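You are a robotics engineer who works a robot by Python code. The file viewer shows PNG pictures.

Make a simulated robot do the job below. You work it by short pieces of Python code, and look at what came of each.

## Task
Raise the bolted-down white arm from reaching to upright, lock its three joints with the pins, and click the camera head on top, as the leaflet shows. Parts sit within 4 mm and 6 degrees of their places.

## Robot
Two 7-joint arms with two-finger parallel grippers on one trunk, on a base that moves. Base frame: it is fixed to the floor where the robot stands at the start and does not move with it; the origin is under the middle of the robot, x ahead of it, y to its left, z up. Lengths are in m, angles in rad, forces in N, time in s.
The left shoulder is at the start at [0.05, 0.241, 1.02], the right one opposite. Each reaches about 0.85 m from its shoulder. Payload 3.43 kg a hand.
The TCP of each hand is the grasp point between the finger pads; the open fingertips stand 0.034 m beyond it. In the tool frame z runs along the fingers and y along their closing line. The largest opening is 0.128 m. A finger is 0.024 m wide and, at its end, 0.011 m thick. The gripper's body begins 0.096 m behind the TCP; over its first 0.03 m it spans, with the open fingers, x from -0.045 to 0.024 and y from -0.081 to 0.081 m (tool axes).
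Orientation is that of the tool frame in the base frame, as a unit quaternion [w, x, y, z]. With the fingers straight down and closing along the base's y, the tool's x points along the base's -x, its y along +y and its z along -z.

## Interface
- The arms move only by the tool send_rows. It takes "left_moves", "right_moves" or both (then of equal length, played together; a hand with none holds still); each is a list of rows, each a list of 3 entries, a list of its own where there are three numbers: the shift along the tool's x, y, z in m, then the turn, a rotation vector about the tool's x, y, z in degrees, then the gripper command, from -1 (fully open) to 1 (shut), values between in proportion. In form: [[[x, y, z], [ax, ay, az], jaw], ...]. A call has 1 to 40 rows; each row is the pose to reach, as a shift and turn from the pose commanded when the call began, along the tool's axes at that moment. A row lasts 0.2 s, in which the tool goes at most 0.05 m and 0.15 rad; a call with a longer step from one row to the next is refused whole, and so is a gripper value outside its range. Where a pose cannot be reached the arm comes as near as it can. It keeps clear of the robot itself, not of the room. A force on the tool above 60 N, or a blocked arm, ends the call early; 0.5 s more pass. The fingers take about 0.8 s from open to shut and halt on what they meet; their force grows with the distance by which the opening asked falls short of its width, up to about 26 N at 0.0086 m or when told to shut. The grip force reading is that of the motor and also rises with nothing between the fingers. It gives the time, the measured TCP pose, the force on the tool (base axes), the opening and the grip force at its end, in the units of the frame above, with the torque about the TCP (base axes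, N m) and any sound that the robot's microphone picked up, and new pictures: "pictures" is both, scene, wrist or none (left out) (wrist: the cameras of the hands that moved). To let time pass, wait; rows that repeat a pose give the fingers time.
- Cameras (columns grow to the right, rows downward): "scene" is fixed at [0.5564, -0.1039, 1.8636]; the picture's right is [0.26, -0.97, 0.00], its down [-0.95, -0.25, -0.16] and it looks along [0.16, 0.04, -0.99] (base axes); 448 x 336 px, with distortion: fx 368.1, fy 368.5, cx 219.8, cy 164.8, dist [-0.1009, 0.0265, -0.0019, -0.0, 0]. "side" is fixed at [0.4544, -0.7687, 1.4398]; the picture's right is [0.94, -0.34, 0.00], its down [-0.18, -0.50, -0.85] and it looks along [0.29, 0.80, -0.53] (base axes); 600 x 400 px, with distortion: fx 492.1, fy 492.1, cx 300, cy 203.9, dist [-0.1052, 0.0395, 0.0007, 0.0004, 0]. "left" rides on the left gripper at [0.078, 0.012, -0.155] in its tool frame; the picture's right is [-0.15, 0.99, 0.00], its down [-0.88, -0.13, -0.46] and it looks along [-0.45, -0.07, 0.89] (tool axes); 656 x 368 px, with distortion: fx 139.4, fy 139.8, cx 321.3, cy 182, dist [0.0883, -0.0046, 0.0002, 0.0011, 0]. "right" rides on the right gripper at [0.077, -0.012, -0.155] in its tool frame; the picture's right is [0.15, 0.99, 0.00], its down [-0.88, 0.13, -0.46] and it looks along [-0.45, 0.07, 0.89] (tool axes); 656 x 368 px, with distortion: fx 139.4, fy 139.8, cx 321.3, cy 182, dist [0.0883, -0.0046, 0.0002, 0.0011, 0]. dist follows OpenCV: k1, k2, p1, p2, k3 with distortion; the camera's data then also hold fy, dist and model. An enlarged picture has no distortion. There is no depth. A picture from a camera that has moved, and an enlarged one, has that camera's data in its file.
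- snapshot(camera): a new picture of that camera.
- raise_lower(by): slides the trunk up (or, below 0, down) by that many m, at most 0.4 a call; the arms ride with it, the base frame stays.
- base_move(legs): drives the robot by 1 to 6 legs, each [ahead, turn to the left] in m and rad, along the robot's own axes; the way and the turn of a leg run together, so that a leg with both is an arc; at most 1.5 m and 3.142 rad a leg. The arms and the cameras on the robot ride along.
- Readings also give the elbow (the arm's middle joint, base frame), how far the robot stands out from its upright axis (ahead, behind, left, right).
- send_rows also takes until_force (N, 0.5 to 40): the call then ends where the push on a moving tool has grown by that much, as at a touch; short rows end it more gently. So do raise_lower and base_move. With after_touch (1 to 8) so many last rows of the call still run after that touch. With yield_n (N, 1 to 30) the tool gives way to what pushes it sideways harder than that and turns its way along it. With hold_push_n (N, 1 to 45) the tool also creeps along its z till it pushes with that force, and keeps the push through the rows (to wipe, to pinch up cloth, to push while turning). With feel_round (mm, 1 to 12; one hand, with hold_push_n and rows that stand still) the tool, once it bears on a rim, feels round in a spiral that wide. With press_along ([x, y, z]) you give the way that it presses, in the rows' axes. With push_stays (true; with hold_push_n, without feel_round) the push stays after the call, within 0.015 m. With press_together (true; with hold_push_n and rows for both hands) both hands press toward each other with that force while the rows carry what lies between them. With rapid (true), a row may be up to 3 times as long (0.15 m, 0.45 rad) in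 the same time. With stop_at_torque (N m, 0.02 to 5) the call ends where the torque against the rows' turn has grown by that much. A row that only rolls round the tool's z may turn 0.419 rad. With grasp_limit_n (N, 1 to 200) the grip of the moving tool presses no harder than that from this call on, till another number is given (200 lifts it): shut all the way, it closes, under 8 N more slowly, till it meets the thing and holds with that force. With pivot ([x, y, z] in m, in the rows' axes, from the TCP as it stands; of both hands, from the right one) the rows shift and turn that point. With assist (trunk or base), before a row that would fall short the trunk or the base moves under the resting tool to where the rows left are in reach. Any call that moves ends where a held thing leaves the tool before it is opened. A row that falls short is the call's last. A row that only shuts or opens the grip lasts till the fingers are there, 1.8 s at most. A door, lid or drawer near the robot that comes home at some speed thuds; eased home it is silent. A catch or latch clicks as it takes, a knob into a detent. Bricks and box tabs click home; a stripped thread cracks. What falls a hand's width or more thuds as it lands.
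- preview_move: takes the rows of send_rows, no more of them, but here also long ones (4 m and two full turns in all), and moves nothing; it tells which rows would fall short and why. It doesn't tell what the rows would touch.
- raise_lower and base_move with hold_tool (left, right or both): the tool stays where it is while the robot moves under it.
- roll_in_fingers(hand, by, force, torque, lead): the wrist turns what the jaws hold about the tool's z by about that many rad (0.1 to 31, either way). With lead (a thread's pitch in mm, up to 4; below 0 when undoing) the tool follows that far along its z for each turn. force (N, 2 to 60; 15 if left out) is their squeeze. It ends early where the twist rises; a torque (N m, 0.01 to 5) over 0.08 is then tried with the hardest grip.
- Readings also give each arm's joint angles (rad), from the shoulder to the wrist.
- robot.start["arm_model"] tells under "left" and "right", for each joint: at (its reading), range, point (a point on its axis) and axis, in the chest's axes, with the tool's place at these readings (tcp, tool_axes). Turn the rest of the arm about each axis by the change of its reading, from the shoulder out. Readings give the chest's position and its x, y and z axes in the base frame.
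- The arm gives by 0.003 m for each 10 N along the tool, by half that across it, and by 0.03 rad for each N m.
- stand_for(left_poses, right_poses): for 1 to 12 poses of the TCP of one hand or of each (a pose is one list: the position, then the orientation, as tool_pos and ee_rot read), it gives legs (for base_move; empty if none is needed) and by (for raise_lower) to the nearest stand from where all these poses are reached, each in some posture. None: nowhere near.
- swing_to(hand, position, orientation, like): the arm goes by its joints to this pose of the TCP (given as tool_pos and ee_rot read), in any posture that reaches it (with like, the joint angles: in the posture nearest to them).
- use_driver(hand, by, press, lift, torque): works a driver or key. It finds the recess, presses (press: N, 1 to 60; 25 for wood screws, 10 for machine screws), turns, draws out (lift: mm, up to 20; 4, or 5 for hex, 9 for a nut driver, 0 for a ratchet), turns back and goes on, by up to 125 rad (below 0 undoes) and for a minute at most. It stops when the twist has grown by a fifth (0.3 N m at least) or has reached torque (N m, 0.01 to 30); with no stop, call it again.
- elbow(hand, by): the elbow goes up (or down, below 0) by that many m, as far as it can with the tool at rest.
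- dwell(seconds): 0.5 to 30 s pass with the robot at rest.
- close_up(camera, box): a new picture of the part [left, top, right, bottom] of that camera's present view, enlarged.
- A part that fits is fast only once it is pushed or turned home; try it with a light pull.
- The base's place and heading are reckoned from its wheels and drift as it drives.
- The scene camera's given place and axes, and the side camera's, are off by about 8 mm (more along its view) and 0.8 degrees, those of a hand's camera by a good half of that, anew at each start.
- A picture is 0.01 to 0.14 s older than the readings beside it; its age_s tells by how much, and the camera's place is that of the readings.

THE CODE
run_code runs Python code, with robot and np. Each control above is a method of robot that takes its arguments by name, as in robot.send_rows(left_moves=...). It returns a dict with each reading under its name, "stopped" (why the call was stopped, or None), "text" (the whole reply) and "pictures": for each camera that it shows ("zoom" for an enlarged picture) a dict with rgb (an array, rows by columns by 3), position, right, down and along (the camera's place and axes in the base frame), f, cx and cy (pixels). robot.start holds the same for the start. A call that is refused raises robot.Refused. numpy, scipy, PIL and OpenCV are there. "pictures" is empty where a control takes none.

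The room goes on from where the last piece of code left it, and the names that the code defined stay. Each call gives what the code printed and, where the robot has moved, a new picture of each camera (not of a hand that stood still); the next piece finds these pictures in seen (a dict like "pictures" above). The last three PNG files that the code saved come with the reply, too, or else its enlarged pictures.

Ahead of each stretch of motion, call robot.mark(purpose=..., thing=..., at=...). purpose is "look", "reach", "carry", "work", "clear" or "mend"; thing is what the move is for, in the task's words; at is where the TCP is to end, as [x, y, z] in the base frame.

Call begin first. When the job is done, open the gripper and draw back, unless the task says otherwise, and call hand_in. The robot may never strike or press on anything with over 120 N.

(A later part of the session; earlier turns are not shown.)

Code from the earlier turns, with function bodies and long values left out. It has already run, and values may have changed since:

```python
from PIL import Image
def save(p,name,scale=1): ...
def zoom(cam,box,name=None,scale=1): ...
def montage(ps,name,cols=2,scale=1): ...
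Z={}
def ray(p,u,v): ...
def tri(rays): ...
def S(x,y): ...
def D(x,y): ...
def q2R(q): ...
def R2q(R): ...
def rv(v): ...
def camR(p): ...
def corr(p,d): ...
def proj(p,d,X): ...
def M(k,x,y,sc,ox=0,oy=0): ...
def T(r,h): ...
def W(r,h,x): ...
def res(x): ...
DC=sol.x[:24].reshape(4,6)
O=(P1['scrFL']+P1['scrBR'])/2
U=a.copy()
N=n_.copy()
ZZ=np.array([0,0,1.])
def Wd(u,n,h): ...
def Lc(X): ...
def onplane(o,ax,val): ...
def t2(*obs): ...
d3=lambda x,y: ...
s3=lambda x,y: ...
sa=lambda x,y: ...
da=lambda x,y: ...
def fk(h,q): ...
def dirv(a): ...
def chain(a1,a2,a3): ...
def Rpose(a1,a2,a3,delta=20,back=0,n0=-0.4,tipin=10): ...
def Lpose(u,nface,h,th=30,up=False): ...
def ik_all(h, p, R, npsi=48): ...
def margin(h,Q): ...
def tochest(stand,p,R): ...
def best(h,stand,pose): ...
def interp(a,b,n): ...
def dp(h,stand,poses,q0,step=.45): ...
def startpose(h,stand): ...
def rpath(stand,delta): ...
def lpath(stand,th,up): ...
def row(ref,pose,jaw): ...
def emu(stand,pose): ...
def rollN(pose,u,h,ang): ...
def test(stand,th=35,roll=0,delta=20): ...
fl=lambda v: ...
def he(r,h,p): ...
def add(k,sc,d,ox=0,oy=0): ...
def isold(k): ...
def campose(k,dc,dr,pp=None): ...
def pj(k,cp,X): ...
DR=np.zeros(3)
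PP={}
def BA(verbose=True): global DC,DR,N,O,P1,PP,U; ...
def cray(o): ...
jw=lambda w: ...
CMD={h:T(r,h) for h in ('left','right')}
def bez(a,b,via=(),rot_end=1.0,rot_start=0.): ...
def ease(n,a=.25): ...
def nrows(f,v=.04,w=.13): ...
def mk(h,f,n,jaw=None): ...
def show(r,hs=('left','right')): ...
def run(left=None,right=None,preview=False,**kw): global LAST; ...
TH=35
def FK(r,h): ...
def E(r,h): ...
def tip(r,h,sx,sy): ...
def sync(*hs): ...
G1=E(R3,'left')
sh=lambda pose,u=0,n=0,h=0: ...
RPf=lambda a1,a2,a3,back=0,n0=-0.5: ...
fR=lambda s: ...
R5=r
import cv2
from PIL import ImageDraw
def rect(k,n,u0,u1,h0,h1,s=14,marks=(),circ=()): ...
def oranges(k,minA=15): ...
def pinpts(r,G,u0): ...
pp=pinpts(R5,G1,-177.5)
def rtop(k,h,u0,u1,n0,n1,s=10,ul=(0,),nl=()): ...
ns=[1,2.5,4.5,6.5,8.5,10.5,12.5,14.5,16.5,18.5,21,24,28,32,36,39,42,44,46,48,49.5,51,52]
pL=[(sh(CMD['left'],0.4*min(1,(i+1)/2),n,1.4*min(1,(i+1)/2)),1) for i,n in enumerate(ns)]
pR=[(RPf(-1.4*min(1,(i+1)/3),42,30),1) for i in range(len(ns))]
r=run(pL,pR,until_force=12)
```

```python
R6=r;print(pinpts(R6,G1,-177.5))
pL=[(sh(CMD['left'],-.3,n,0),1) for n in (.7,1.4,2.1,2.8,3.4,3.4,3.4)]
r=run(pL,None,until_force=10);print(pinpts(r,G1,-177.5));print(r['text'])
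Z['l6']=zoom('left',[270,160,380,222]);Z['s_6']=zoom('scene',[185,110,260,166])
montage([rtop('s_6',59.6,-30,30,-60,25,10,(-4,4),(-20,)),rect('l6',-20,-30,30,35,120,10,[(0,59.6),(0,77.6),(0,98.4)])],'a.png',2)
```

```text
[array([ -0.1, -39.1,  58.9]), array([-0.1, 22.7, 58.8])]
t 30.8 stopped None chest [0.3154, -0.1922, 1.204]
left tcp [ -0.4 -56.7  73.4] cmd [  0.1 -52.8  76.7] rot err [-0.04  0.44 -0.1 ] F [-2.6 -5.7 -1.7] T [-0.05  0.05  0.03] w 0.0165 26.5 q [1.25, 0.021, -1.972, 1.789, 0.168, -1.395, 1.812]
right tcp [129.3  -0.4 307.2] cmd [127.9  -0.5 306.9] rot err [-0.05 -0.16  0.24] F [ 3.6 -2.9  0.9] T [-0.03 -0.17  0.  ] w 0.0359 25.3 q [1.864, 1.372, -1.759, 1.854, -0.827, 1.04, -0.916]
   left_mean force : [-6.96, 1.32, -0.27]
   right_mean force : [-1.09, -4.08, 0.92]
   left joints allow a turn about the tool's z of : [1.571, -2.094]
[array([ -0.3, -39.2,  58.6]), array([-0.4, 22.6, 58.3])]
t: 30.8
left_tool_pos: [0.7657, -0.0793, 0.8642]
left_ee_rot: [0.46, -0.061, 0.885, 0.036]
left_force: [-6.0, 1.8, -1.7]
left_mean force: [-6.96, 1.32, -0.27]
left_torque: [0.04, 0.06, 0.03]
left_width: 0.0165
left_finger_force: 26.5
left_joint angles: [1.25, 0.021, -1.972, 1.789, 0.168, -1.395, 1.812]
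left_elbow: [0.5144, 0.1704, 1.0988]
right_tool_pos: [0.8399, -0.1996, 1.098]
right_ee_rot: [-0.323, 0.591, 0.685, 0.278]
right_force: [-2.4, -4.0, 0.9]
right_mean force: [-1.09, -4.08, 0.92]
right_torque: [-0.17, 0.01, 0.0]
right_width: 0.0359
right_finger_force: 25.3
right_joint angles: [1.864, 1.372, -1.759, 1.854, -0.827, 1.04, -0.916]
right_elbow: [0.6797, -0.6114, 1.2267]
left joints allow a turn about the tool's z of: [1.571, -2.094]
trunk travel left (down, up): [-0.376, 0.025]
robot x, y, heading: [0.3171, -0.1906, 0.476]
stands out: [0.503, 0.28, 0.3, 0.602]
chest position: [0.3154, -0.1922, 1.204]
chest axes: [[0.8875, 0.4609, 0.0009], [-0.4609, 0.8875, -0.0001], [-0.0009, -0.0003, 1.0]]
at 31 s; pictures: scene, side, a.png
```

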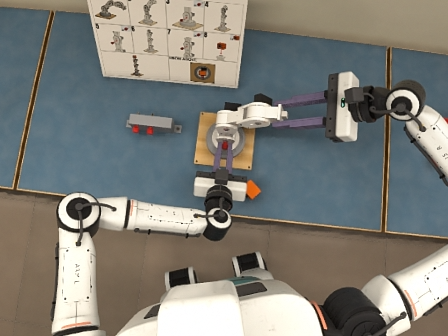

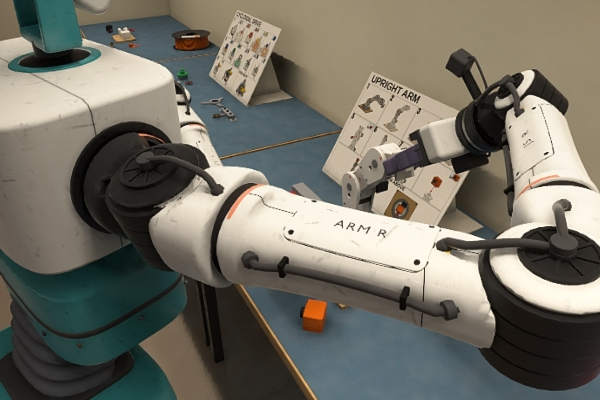

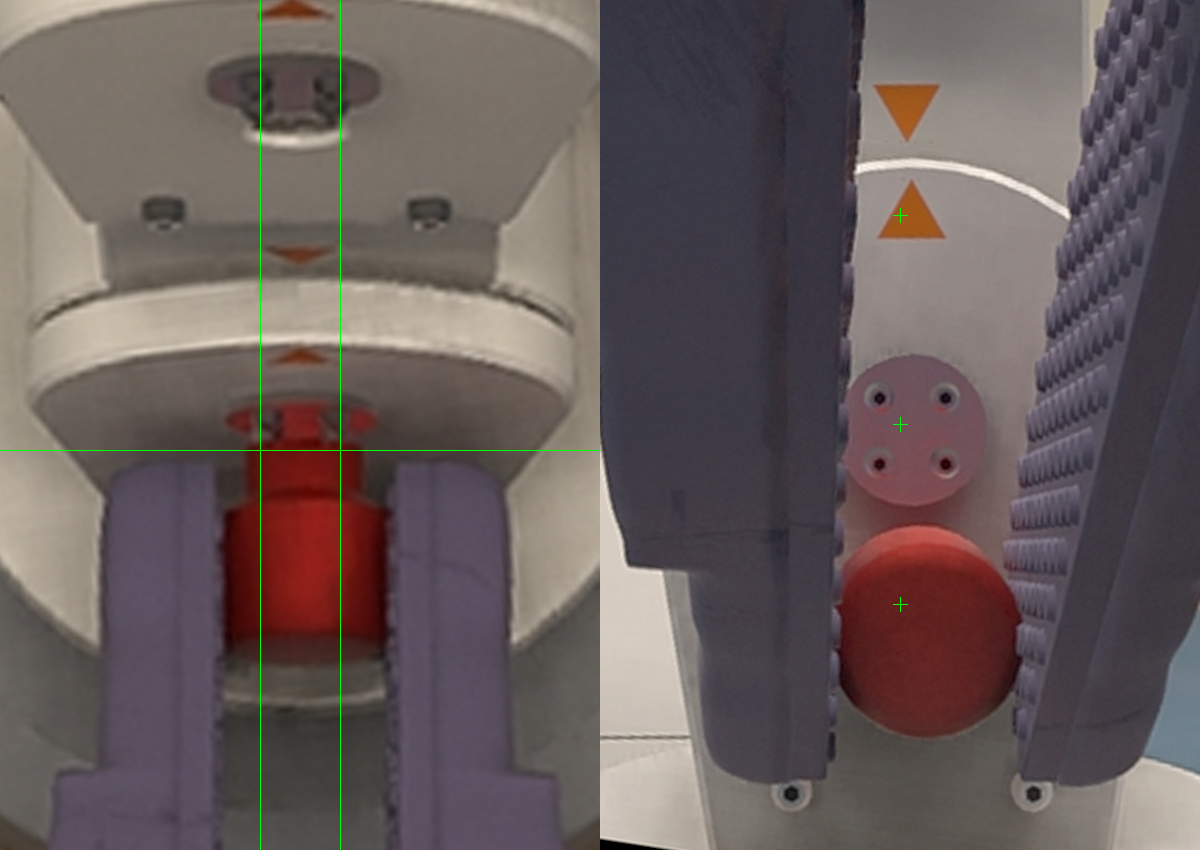

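```python
Z['r6']=zoom('right',[265,120,385,200]);Z['d_6']=zoom('side',[325,135,435,215]);montage([Z['r3'],Z['r6'],Z['d_6']],'a.png',2,1.4)
for o,A in oranges('d_6'): print(np.round(o[1:],1),A,onplane(o,1,-20),onplane(o,1,-13))
LP=lambda u,n,h:Lpose(u,n,h,TH)
def leave(u1,h0,n=16):
    a=sh(CMD['left'],0,-3.5,0);g=LP(u1,-19,36)
    f=bez(a,g,[LP(0,-50,h0)[0],LP(0,-85,h0)[0],LP(u1,-60,36+.35*(h0-36))[0]])
    return [(sh(CMD['left'],0,-1.5,0),jw(31)),(a,jw(31)),(a,jw(31))]+[(f(s),jw(31)) for s in ease(n)]
pL=leave(-219.5,60,13)
pR=[(CMD['right'],1)]*2+[(RPf(-1.4*(1-s),42*(1-s),30,n0=-.5-.5*s),1) for s in ease(14)]
print([Lc(p[0]+p[1]@[-.012,0,.034]) for p,j in pL])
run(pL,pR,preview=True)
```

```text
[12.3  6.5] 45 [-101.5  -20.   258.2] [-113.2  -13.   252. ]
[300.5 117.6] 102 [ 82.1 -20.  292.4] [ 73.3 -13.  286.8]
[188.9 124.4] 154 [ 20.7 -20.  262.2] [ 11.  -13.  256.1]
[149.6 208.8] 69 [ -0.1 -20.  218.2] [-10.2 -13.  211.3]
[199.3 220.7] 75 [ 31.  -20.  228.7] [ 21.4 -13.  222. ]
[array([  0.1, -19.6,  67. ]), array([  0.1, -21.6,  67. ]), array([  0.1, -21.6,  67. ]), array([  0.1, -23.6,  66.9]), array([ -0.1, -29.7,  66.8]), array([ -2.2, -39.4,  66.4]), array([-10.3, -50.5,  65.6]), array([-26.9, -59.1,  64.1]), array([-52.6, -64.1,  62. ]), array([-86.3, -65.2,  59.1]), array([-125.1,  -62. ,   55.6]), array([-164.4,  -54.6,   51.6]), array([-197.7,  -43.4,   47.4]), array([-214.7,  -32.4,   44.3]), array([-219.2,  -25.1,   42.5]), array([-219.5,  -22.5,   42. ])]
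every row is in reach
at 31 s; pictures: scene, side, a.png
```

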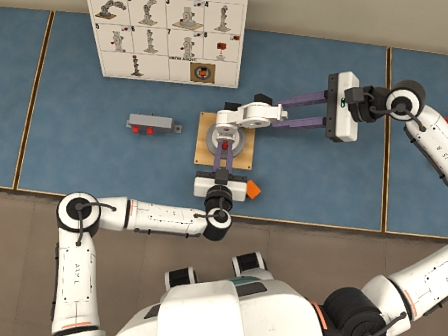

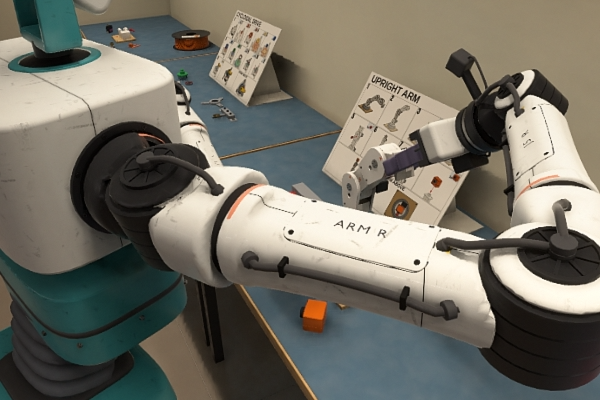

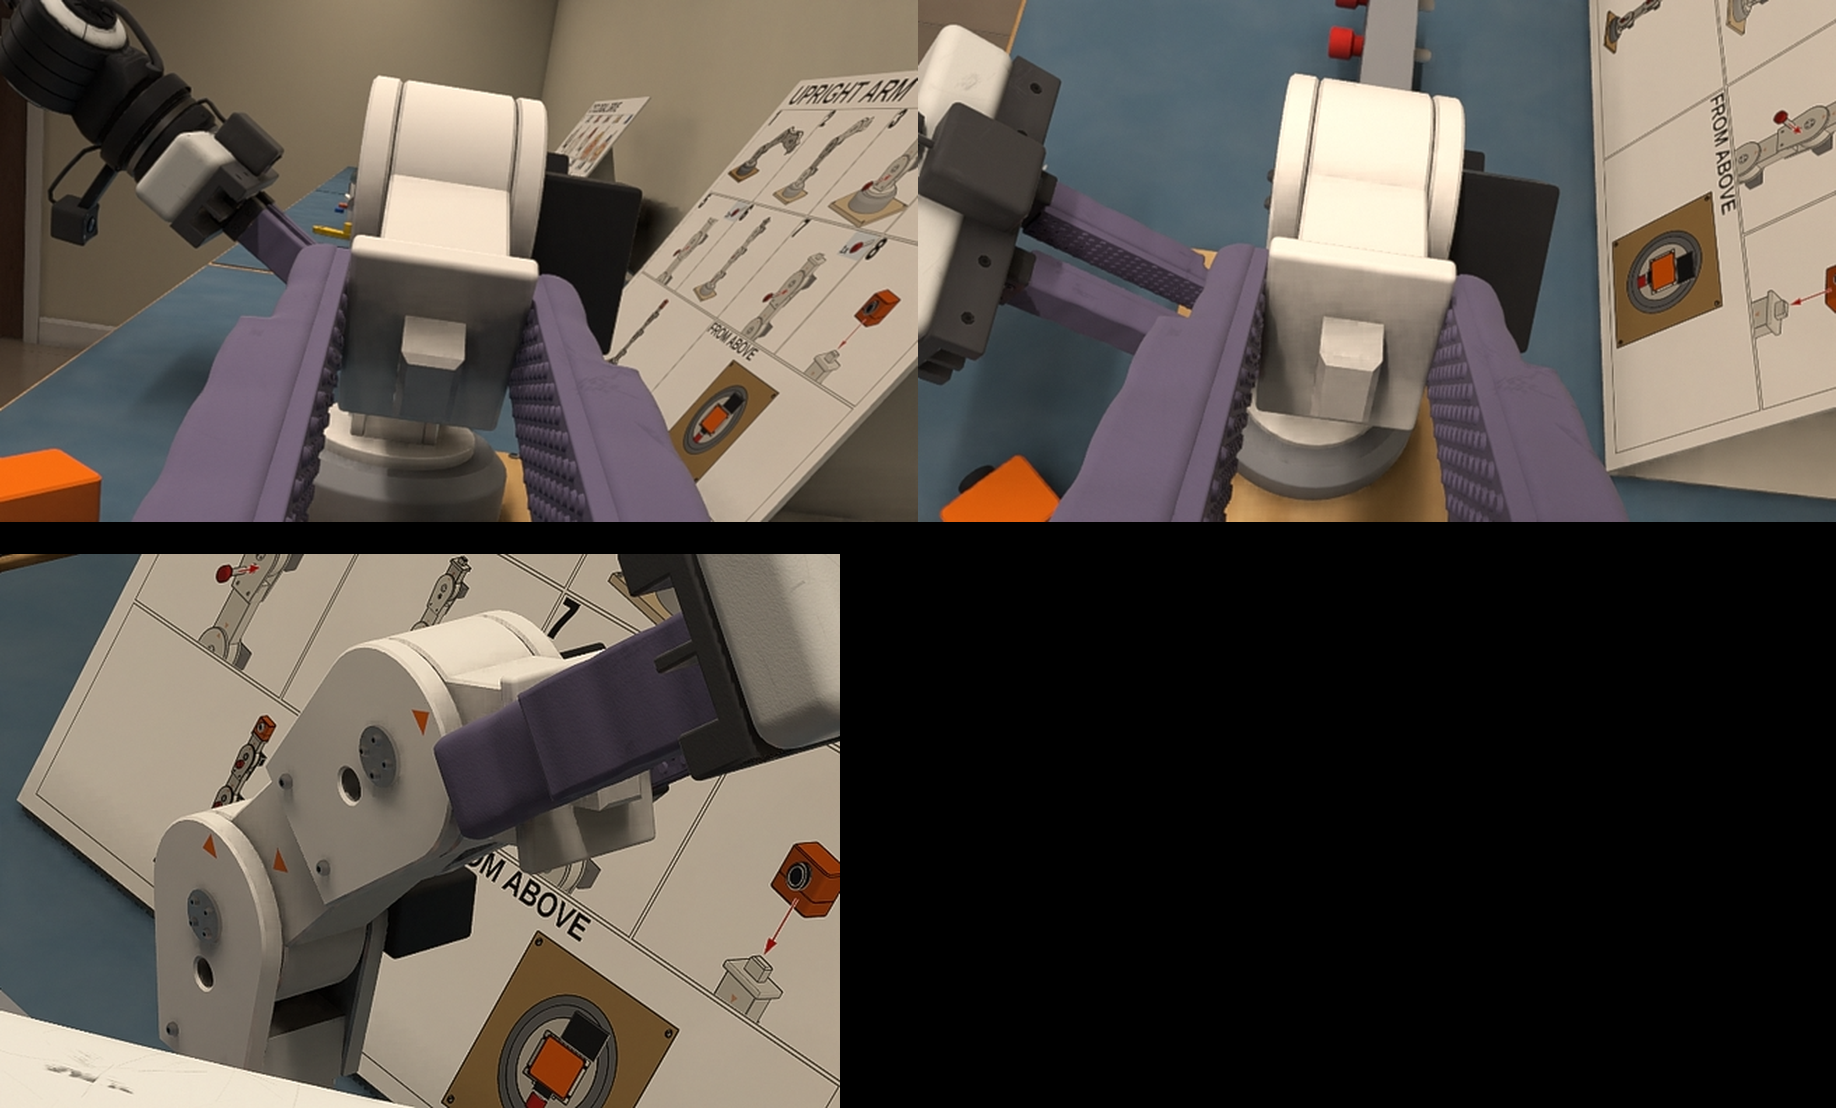

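```python
robot.mark(purpose='work',thing='white arm: elbow joint upright, left hand to the second pin',at=fl(pR[-1][0][0]))
r=run(pL,pR);R7=r
Z['l7']=zoom('left',[270,140,380,202]);Z['s_7']=zoom('scene',[110,102,185,158]);Z['r7']=zoom('right',[265,120,385,200]);Z['d_7']=zoom('side',[290,110,440,260])
montage([Z['l7'],Z['s_7'],Z['r7'],Z['d_7']],'a.png',2,1.4)
```

```text
t 34.4 stopped None chest [0.3159, -0.192, 1.2055]
left tcp [-220.6  -56.4   51.2] cmd [-219.5  -57.2   51.7] rot err [ 0.19  0.01 -0.05] F [0.  0.1 0.3] T [0.   0.03 0.02] w 0.0313 0.1 q [1.4, 0.623, -2.182, 1.944, -0.075, -0.946, 1.904]
right tcp [ 31.6  -0.  365.8] cmd [ 28.2  -1.  365.7] rot err [ 0.02 -0.57 -0.08] F [3.8 0.6 1.4] T [-0.03 -0.36  0.04] w 0.0359 26.0 q [2.129, 0.621, -1.803, 1.511, -1.07, 1.55, -0.365]
   left joints allow a turn about the tool's z of : [5.236, -3.142]
   right joints allow a turn about the tool's z of : [3.665, -2.618]
at 34 s; pictures: scene, right, left, side, a.png
```

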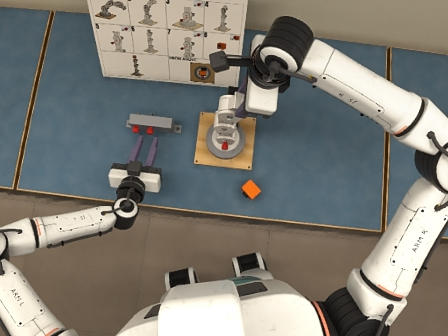

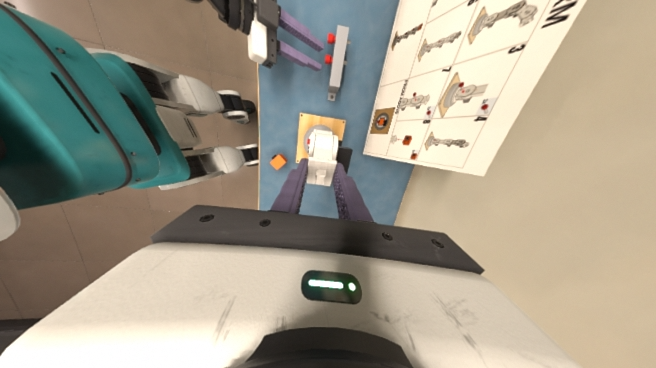

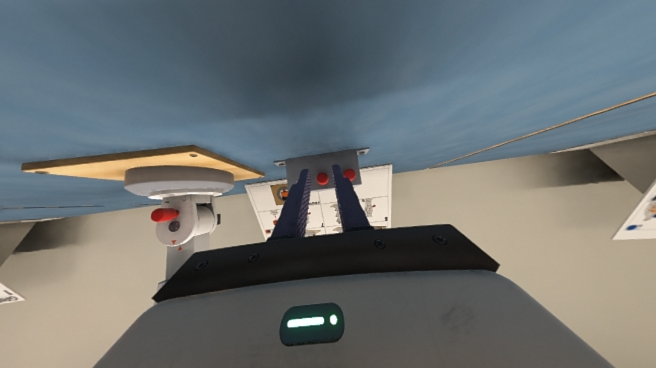

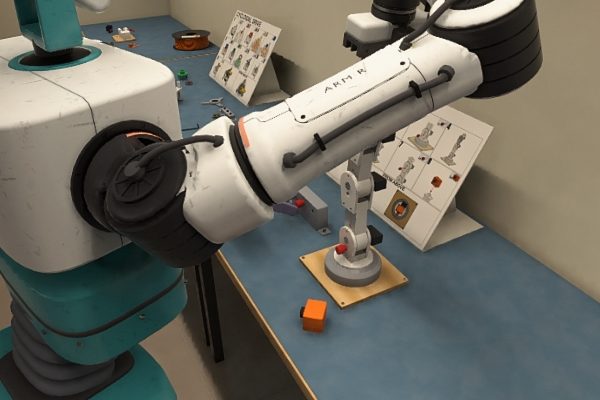

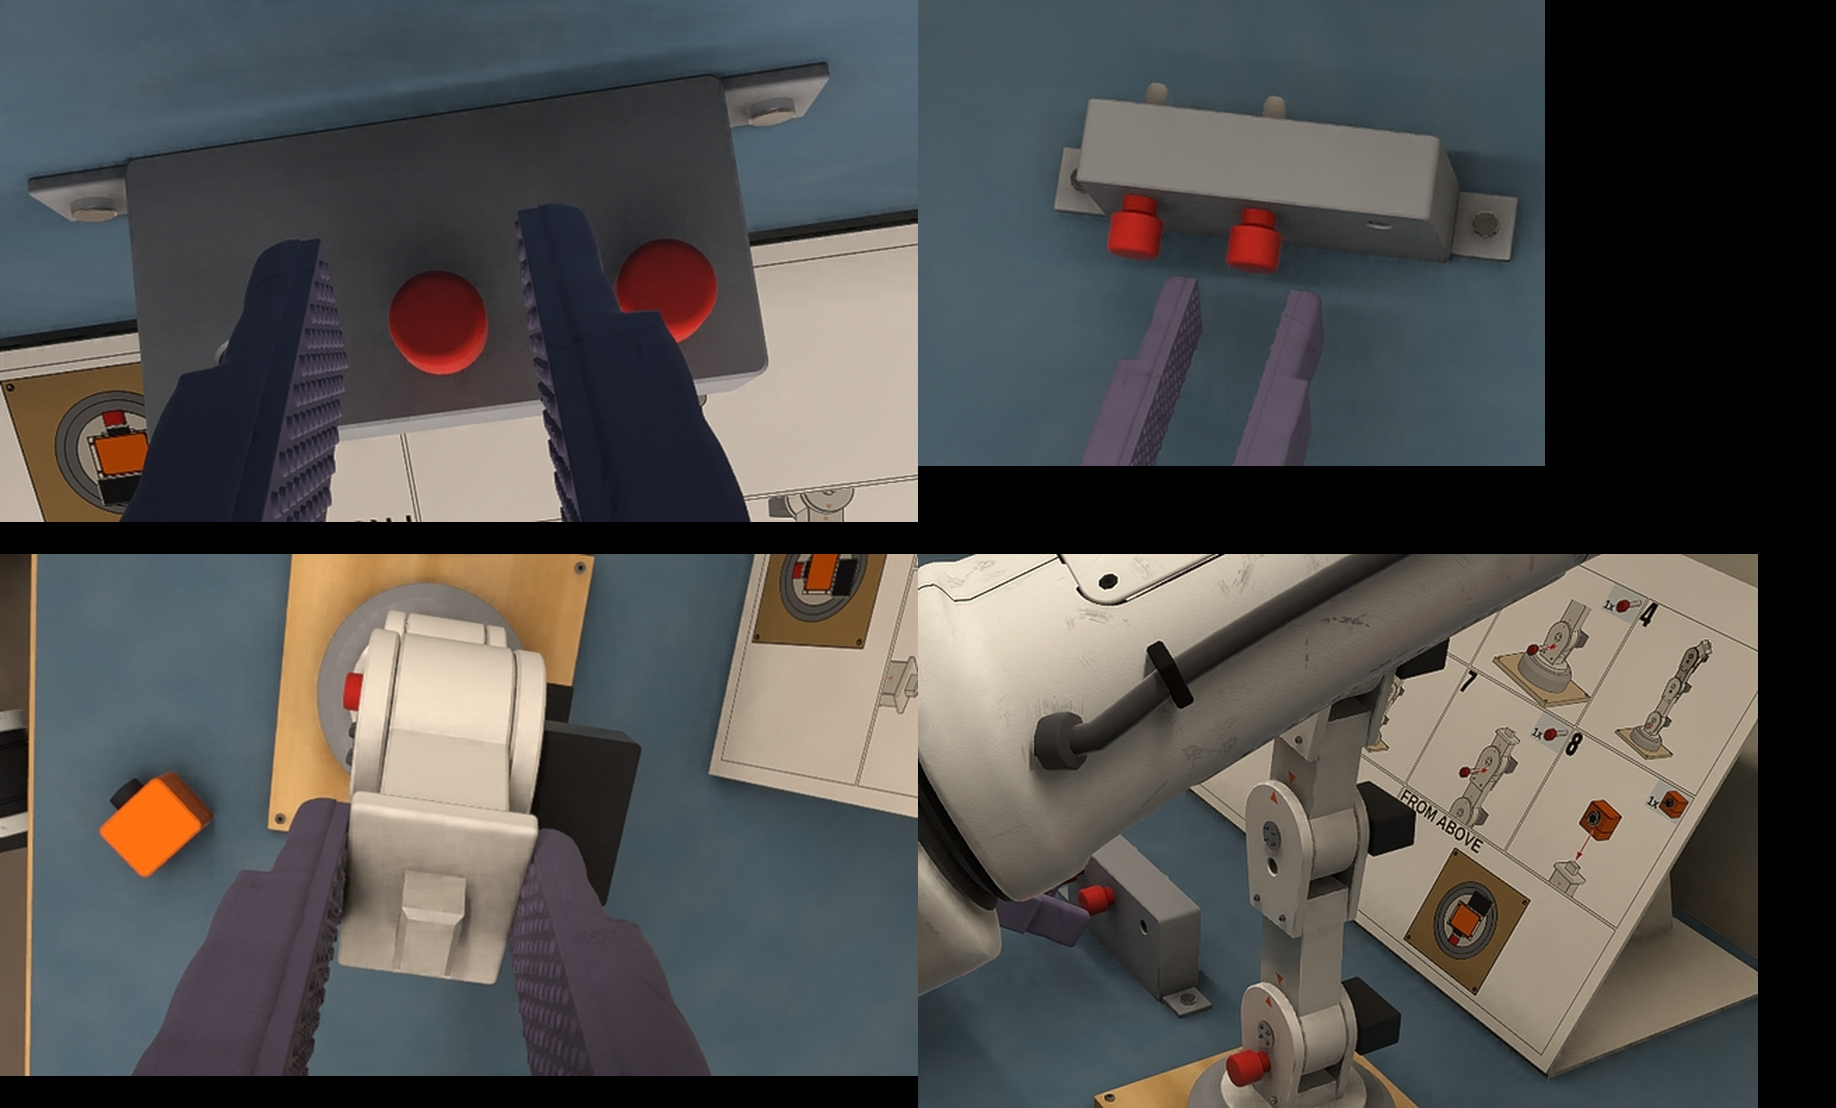

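```python
Z['s_7b']=zoom('scene',[190,92,265,148])
def knob(k):
    a=Z[k]['rgb'].astype(float);m=((a[...,0]>1.9*a[...,1])&(a[...,0]>1.7*a[...,2])&(a[...,0]>35)).astype(np.uint8)
    n,l,s,c=cv2.connectedComponentsWithStats(m);return [(c[i].round(1),s[i]) for i in range(1,n) if s[i,4]>1500]
print(knob('l7'),knob('l3'),knob('l5'),Lc(E(R7,'left')[0]),Lc(G1[0]))
montage([rtop('s_7b',197.6,-25,25,-50,25,10,(0,),(-20,)),rtop('s_7b',302.6,-25,25,-50,25,10,(0,),(-20,)),rtop('s_7',42,-244.5,-194.5,-50,25,10,(-235.6,-203.4),(-22.5,))],'a.png',3)
```

```text
[(array([477.7, 203.7]), array([ 440,  171,   72,   74, 3601], dtype=int32)), (array([313.3, 230.7]), array([ 278,  194,   71,   75, 4147], dtype=int32))] [(array([490.7, 191.2]), array([ 450,  148,   84,   87, 5695], dtype=int32)), (array([305.6, 220.2]), array([ 268,  177,   75,   85, 4764], dtype=int32))] [(array([305.3, 100.7]), array([ 271,   58,   71,   84, 4352], dtype=int32))] [-220.7  -57.    51.3] [-176.9  -31.8   50.4]
at 37 s; pictures: a.png
```

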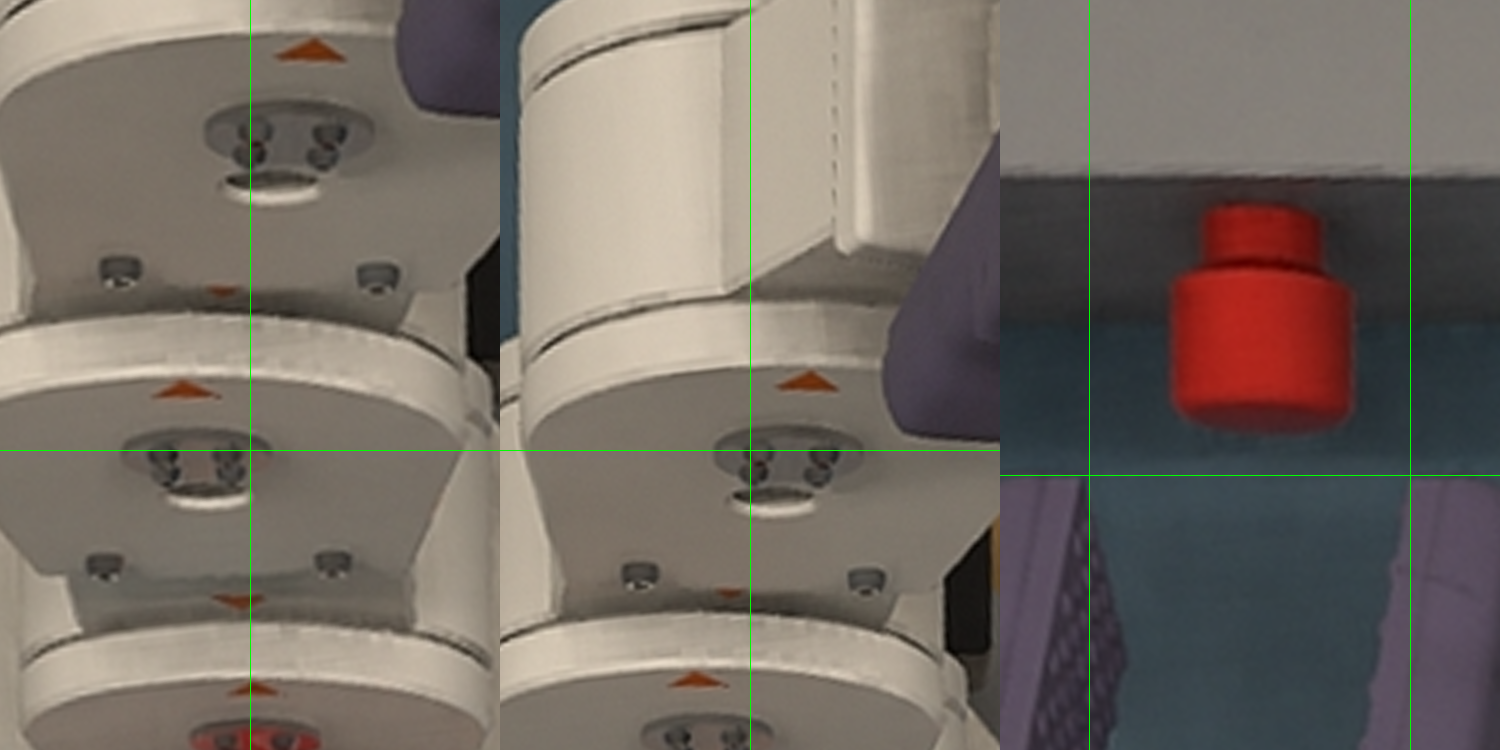

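```python
gL=sh(CMD['left'],0.6,25,-1.0)
pL=mk('left',bez(CMD['left'],gL),5)+[(gL,1)]*3
A_=np.array([-2.6,-2.1,27.1]);A0=np.array([0,0,30.])
pR=mk('right',lambda s:RPf(*(A0+(A_-A0)*s),n0=-1),6);pR+=[pR[-1]]*2
robot.mark(purpose='reach',thing='second pin (left hand), elbow joint into line (right hand)',at=fl(gL[0]))
r=run(pL,pR);R8=r;G2=E(r,'left')
Z['s_8']=zoom('scene',[190,92,265,148]);Z['l8']=zoom('left',[270,140,380,202]);print(knob('l8'),Lc(G2[0]))
montage([rtop('s_8',197.6,-35,15,-55,25,10,(0,),(-20,)),rtop('s_8',302.6,-35,15,-55,25,10,(0,),(-20,)),Z['l8']],'a.png',3)
```

```text
t 39.3 stopped None chest [0.3164, -0.1918, 1.2044]
left tcp [-219.1  -31.8   51.5] cmd [-218.9  -32.2   50.7] rot err [ 0.19  0.01 -0.05] F [-2.2  0.8 -0.5] T [0.04 0.04 0.07] w 0.0168 26.3 q [1.419, 0.569, -2.173, 1.859, -0.026, -0.897, 1.902]
right tcp [  7.5   0.4 368.8] cmd [  5.6  -1.  368.4] rot err [ 0.05 -0.53  0.06] F [4.3 0.9 2.4] T [-0.08 -0.34  0.03] w 0.0359 25.4 q [2.133, 0.45, -1.824, 1.368, -1.07, 1.649, -0.353]
   left_mean force : [0.01, 1.06, -0.06]
   right_mean force : [1.45, -4.01, 2.5]
   left joints allow a turn about the tool's z of : [5.236, -2.967]
   right joints allow a turn about the tool's z of : [3.665, -2.618]
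[(array([490.5, 188.2]), array([ 450,  145,   84,   88, 5729], dtype=int32)), (array([304.9, 215.3]), array([ 269,  172,   73,   86, 4948], dtype=int32))] [-219.3  -31.5   51.4]
at 39 s; pictures: scene, right, left, side, a.png
```

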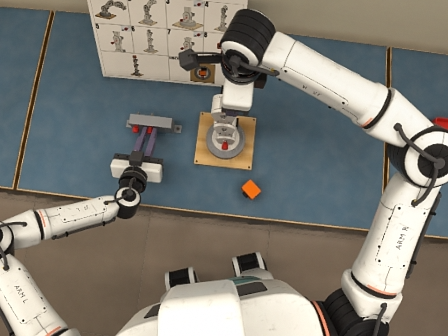

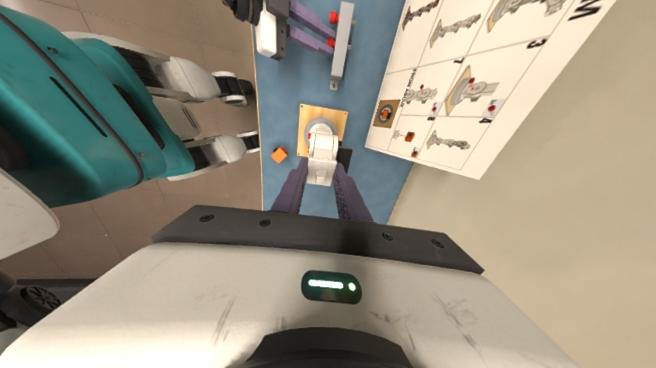

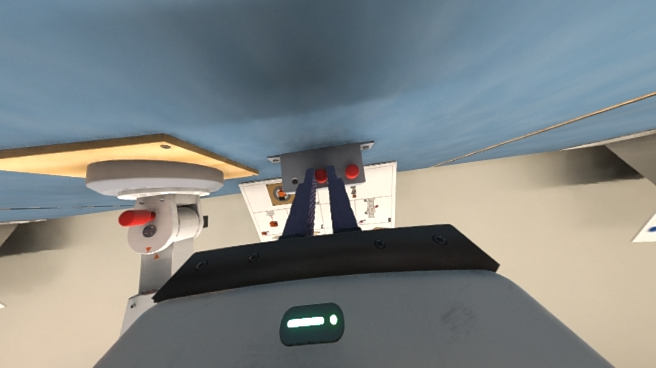

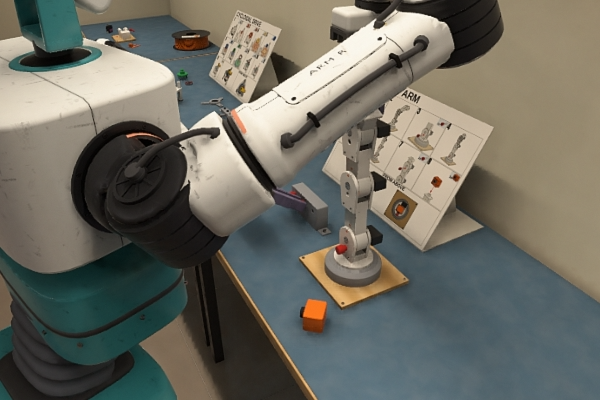

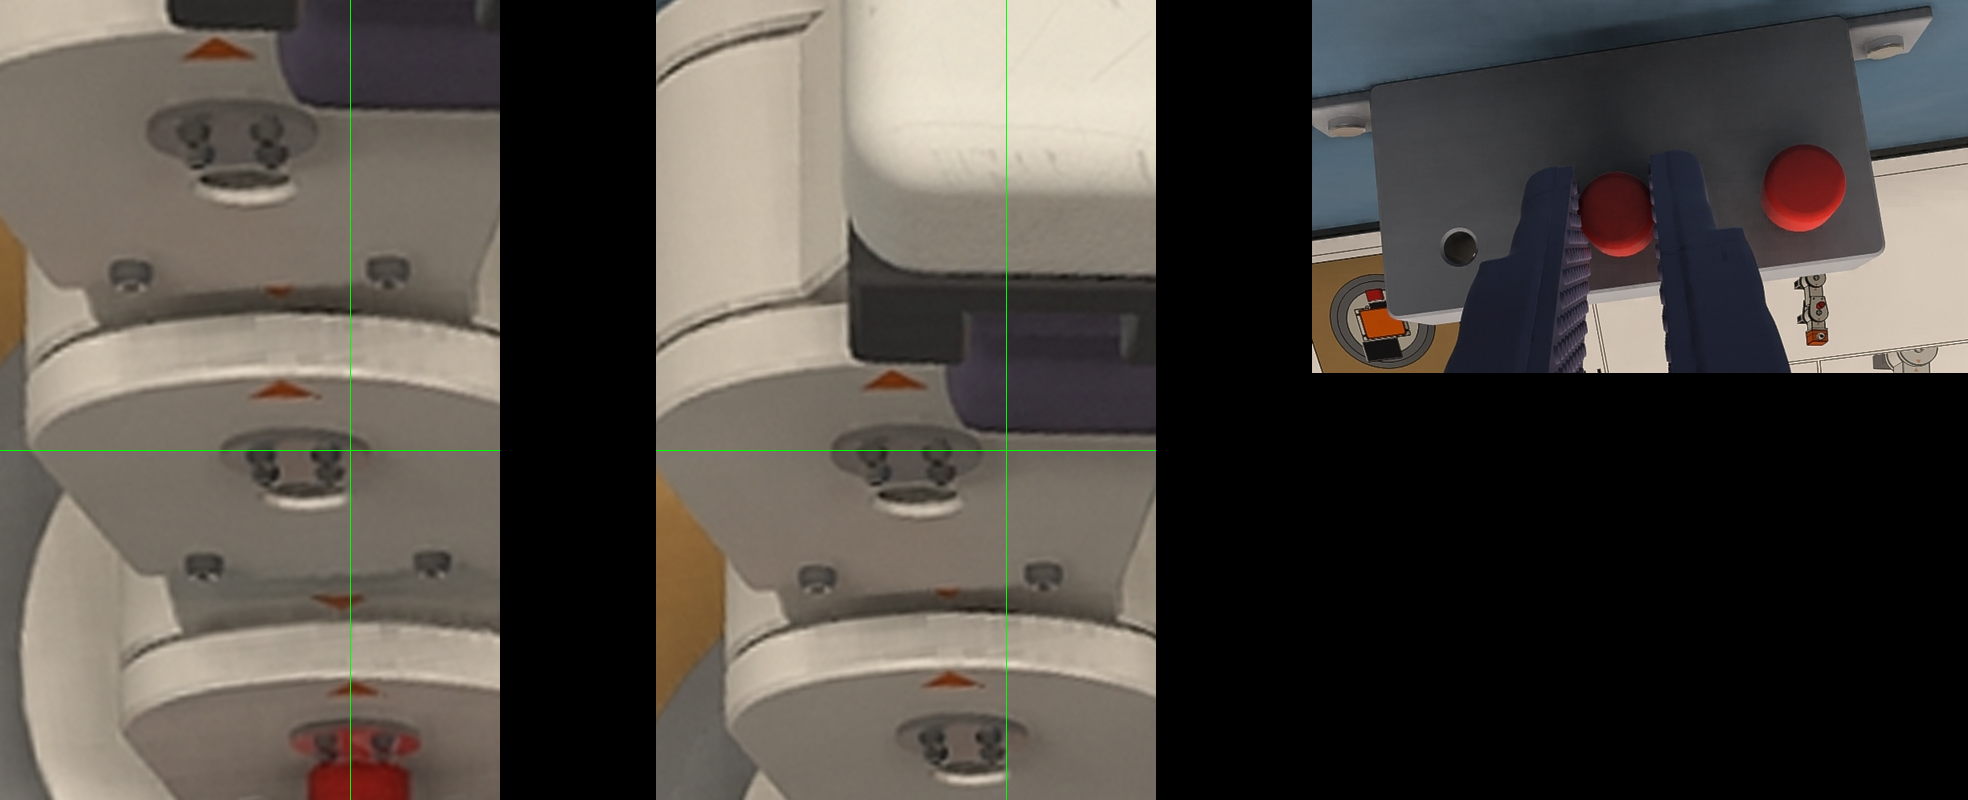

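```python
def carry(du,dh,n=14,dn=-75.7):
    c=CMD['left'];a=sh(c,n=-46);g=sh(c,du,dn,dh)
    f=bez(a,g,[sh(c,0,-80,0)[0],sh(c,du*.6,-82,dh*.85)[0]])
    t=np.arange(1,n+1)/n;s=(3*t**2-2*t**3)+(t**3-2*t**2+t)*1.1
    return [(sh(c,n=-x),1) for x in (2,7,15,25,35,46)]+[(f(x),1) for x in s]
pL=carry(215,144.7+.7,12)
print([Lc(p[0]+p[1]@G2[1].T@(Wd(-219.5,47.7,34.8)-G2[0])) for p,j in pL])
A=robot.preview_move(left_moves=[row(CMD['left'],p,j) for p,j in pL]);print(A['text'])
if 'every row' in A['text']:
    robot.mark(purpose='carry',thing='second pin to the elbow joint',at=fl(pL[-1][0][0]))
    r=run(pL);R9=r
    Z['l9']=zoom('left',[270,160,380,222]);Z['s_9']=zoom('scene',[188,108,263,164])
    pp=pinpts(R9,G2,-219.5);print(pp)
    montage([rect('l9',-20,-26,18,155,240,10,[(-4.5,179.5),(-5.4,197.5)],[(-4.5,179.5,4.5)]),rect('l9',pp[0][1],-26,18,155,240,10,[(pp[0][0],pp[0][2])],[(pp[0][0],pp[0][2],9)]),rect('l9',pp[1][1]-2,-26,18,155,240,10,[],[(pp[1][0],pp[1][2],4)]),rtop('s_9',179.5,-26,18,-90,-5,10,(-8.5,-.5),(-20,))],'a.png',4)
```

```text
[array([-219.2,   45. ,   33.9]), array([-219.2,   40. ,   33.9]), array([-219.2,   32. ,   33.9]), array([-219.2,   22. ,   33.9]), array([-219.2,   12. ,   33.9]), array([-219.2,    1. ,   33.9]), array([-215.8,   -8. ,   37.1]), array([-204.9,  -15.9,   47.1]), array([-187. ,  -22.2,   62.9]), array([-163.2,  -26.8,   83. ]), array([-135.6,  -29.7,  104.9]), array([-106.5,  -31.2,  126.2]), array([-78.4, -31.6, 144.7]), array([-53.2, -31.2, 159.3]), array([-32.4, -30.4, 169.3]), array([-17. , -29.6, 175.4]), array([ -7.5, -29. , 178.4]), array([ -4.2, -28.7, 179.3])]
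every row is in reach
t 43.3 stopped None chest [0.3186, -0.1917, 1.2065]
left tcp [  -1.3 -107.2  192.1] cmd [  -3.9 -107.9  196.1] rot err [ 0.04  0.12 -0.26] F [ 0.6 -0.5  0.4] T [ 0.02 -0.02 -0.01] w 0.0168 26.1 q [1.454, 0.056, -1.81, 2.147, 0.401, -1.662, 1.806]
right tcp [  6.    0.6 369.6] cmd [  5.6  -1.  368.4] rot err [ 0.05 -0.53  0.06] F [3.4 2.5 2.1] T [-0.05 -0.16 -0.22] w 0.0359 26.0 q [2.131, 0.447, -1.824, 1.367, -1.07, 1.648, -0.351]
   left joints allow a turn about the tool's z of : [2.094, -2.269]
[array([ -2. , -89.5, 176.2]), array([ -1.8, -27.7, 176.1])]
at 43 s; pictures: scene, left, side, a.png
```

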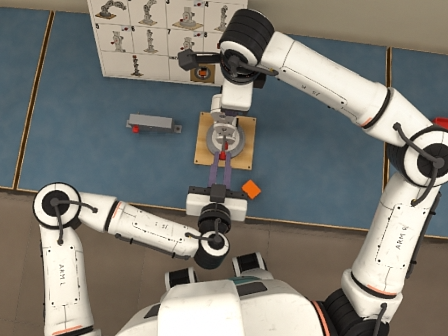

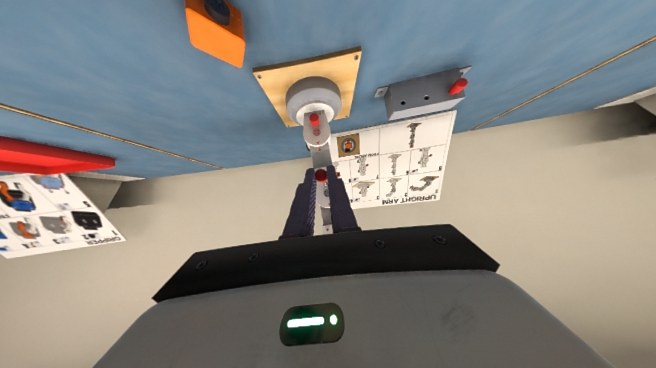

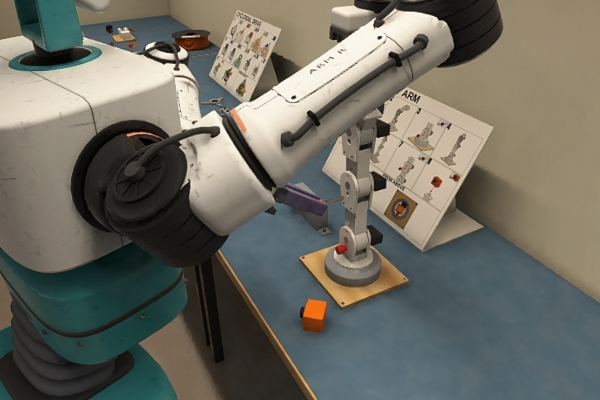

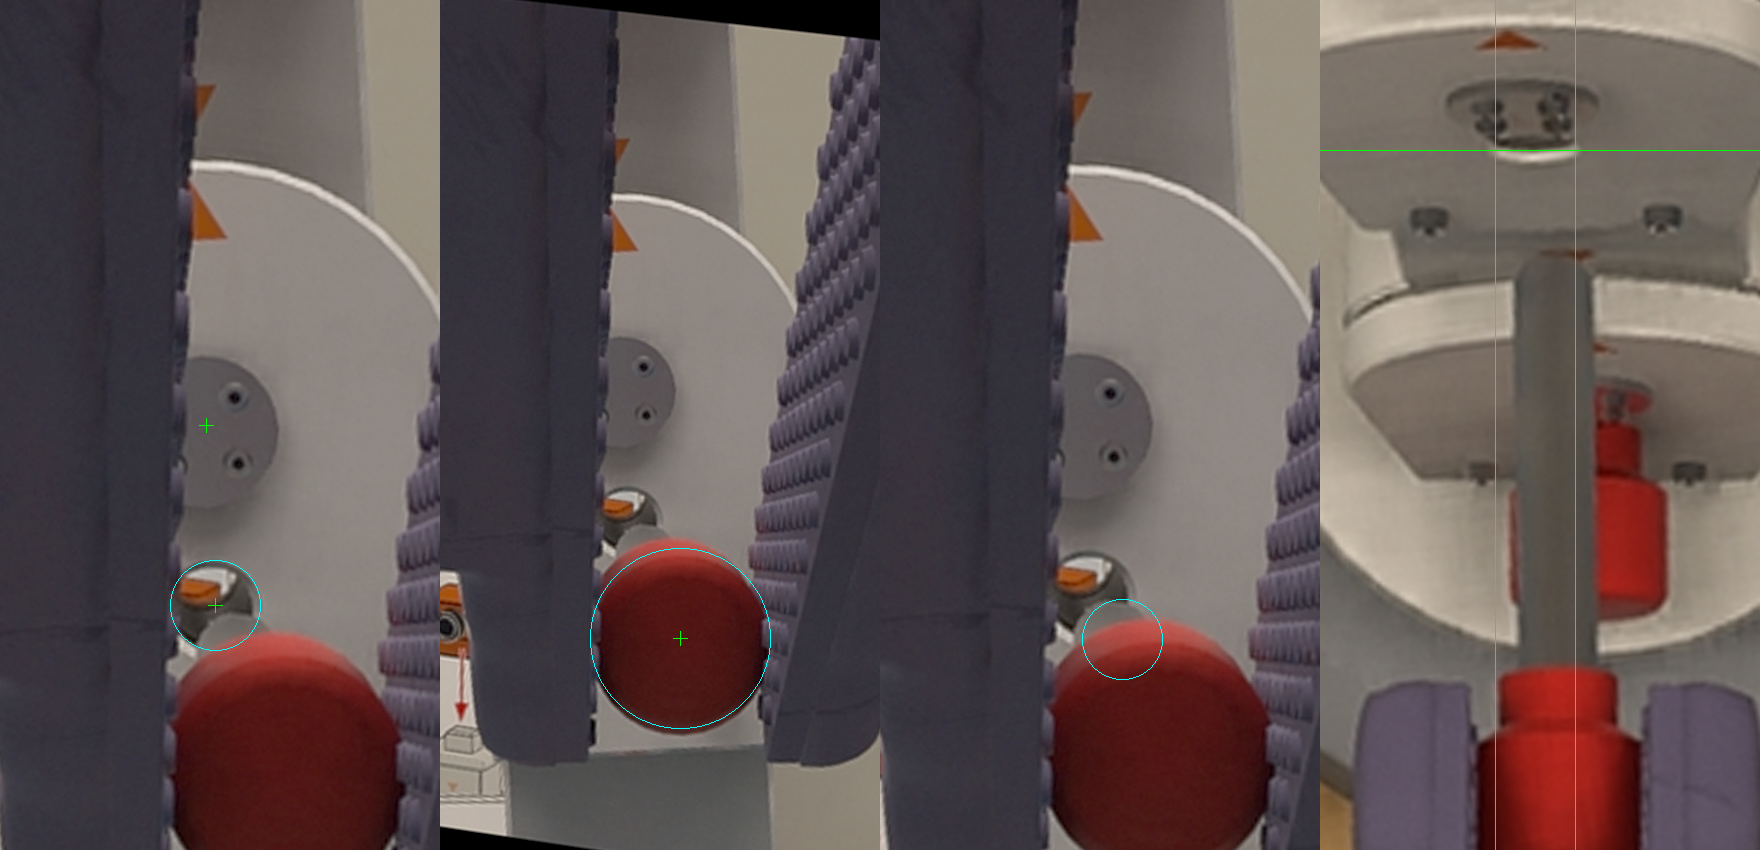

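```python
def rside(k,u,n0,n1,h0,h1,s=10,hl=(),nl=()):
    ns=np.arange(n0,n1,1/s);hs=np.arange(h1,h0,-1/s);nn,hh=np.meshgrid(ns,hs)
    X=O+(u*U+nn.reshape(-1,1)*N+hh.reshape(-1,1)*ZZ)/1000
    px=pj(k,campose(k,DC,DR,PP),X).astype(np.float32).reshape(*nn.shape,2)
    a=cv2.remap(Z[k]['rgb'],px[...,0],px[...,1],cv2.INTER_CUBIC);im=Image.fromarray(a);d=ImageDraw.Draw(im)
    for n in nl: d.line([(n-n0)*s,0,(n-n0)*s,im.height],fill=(0,255,0))
    for h in hl: d.line([0,(h1-h)*s,im.width,(h1-h)*s],fill=(0,255,0))
    return im
Z['d_9']=zoom('side',[290,155,390,221])
montage([rside('d_9',-2.5,-90,0,150,225,10,(175.5,183.5),(-20,)),rtop('s_9',302.6,-35,15,-55,0,10,(0,),(-20,))],'a.png',2)
```

```text
at 43 s; pictures: a.png
```

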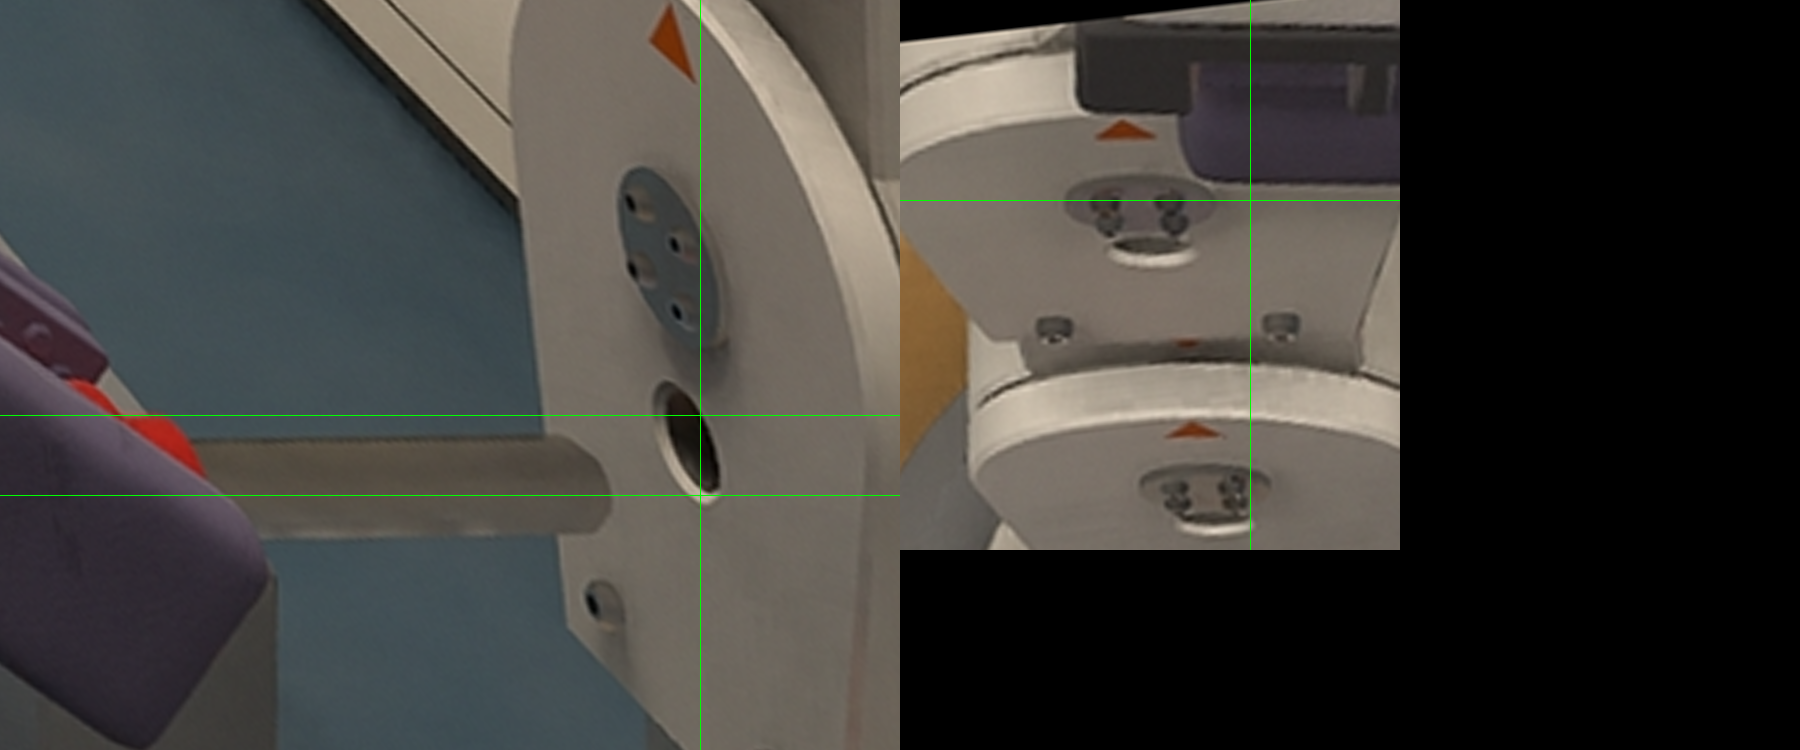

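```python
def insert(du,dh,tot):
    ns=[1,2.5,4.5,6.5,8.5,10.5,13,15.5,18,21,25,29.5,34,38.5,42.5,46,48.5,50.5,52,53.3,54.4,55.3,55.3,55.3]
    return [(sh(CMD['left'],du*min(1,(i+1)/2),n+(tot-55.3)*min(1,i/12),dh*min(1,(i+1)/2)),1) for i,n in enumerate(ns)]
pL=insert(-2.0,3.0,55.3)
robot.mark(purpose='work',thing='second pin into the elbow joint',at=fl(pL[-1][0][0]))
r=run(pL,None,until_force=12);print(pinpts(r,G2,-219.5))
Z['d_10']=zoom('side',[290,155,390,221]);Z['s_10']=zoom('scene',[188,100,263,156])
montage([rside('d_10',-4.5,-70,0,150,225,10,(175.5,183.5),(-20,)),rtop('s_10',179.5,-30,25,-55,20,10,(-8.5,-.5),(-20,))],'a.png',2)
```

```text
t 48.2 stopped None chest [0.3166, -0.1912, 1.2035]
left tcp [ -4.3 -56.  195. ] cmd [ -5.9 -52.6 199.1] rot err [-0.47  0.21 -0.11] F [-2.2 -8.6 -2.9] T [-0.19  0.02  0.05] w 0.0168 26.0 q [1.48, 0.072, -1.772, 1.986, 0.449, -1.508, 1.709]
right tcp [  5.6   0.6 369.5] cmd [  5.6  -1.  368.4] rot err [ 0.05 -0.53  0.06] F [2.4 3.7 1.2] T [-0.09 -0.14 -0.19] w 0.0359 25.8 q [2.133, 0.445, -1.824, 1.363, -1.068, 1.649, -0.353]
   left_mean force : [-7.67, -0.07, -3.45]
   right_mean force : [3.09, -1.21, 1.23]
   left joints allow a turn about the tool's z of : [2.269, -2.443]
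[array([ -5.5, -38.4, 178.2]), array([ -5.5,  23.4, 177.5])]
at 48 s; pictures: scene, left, side, a.png
```

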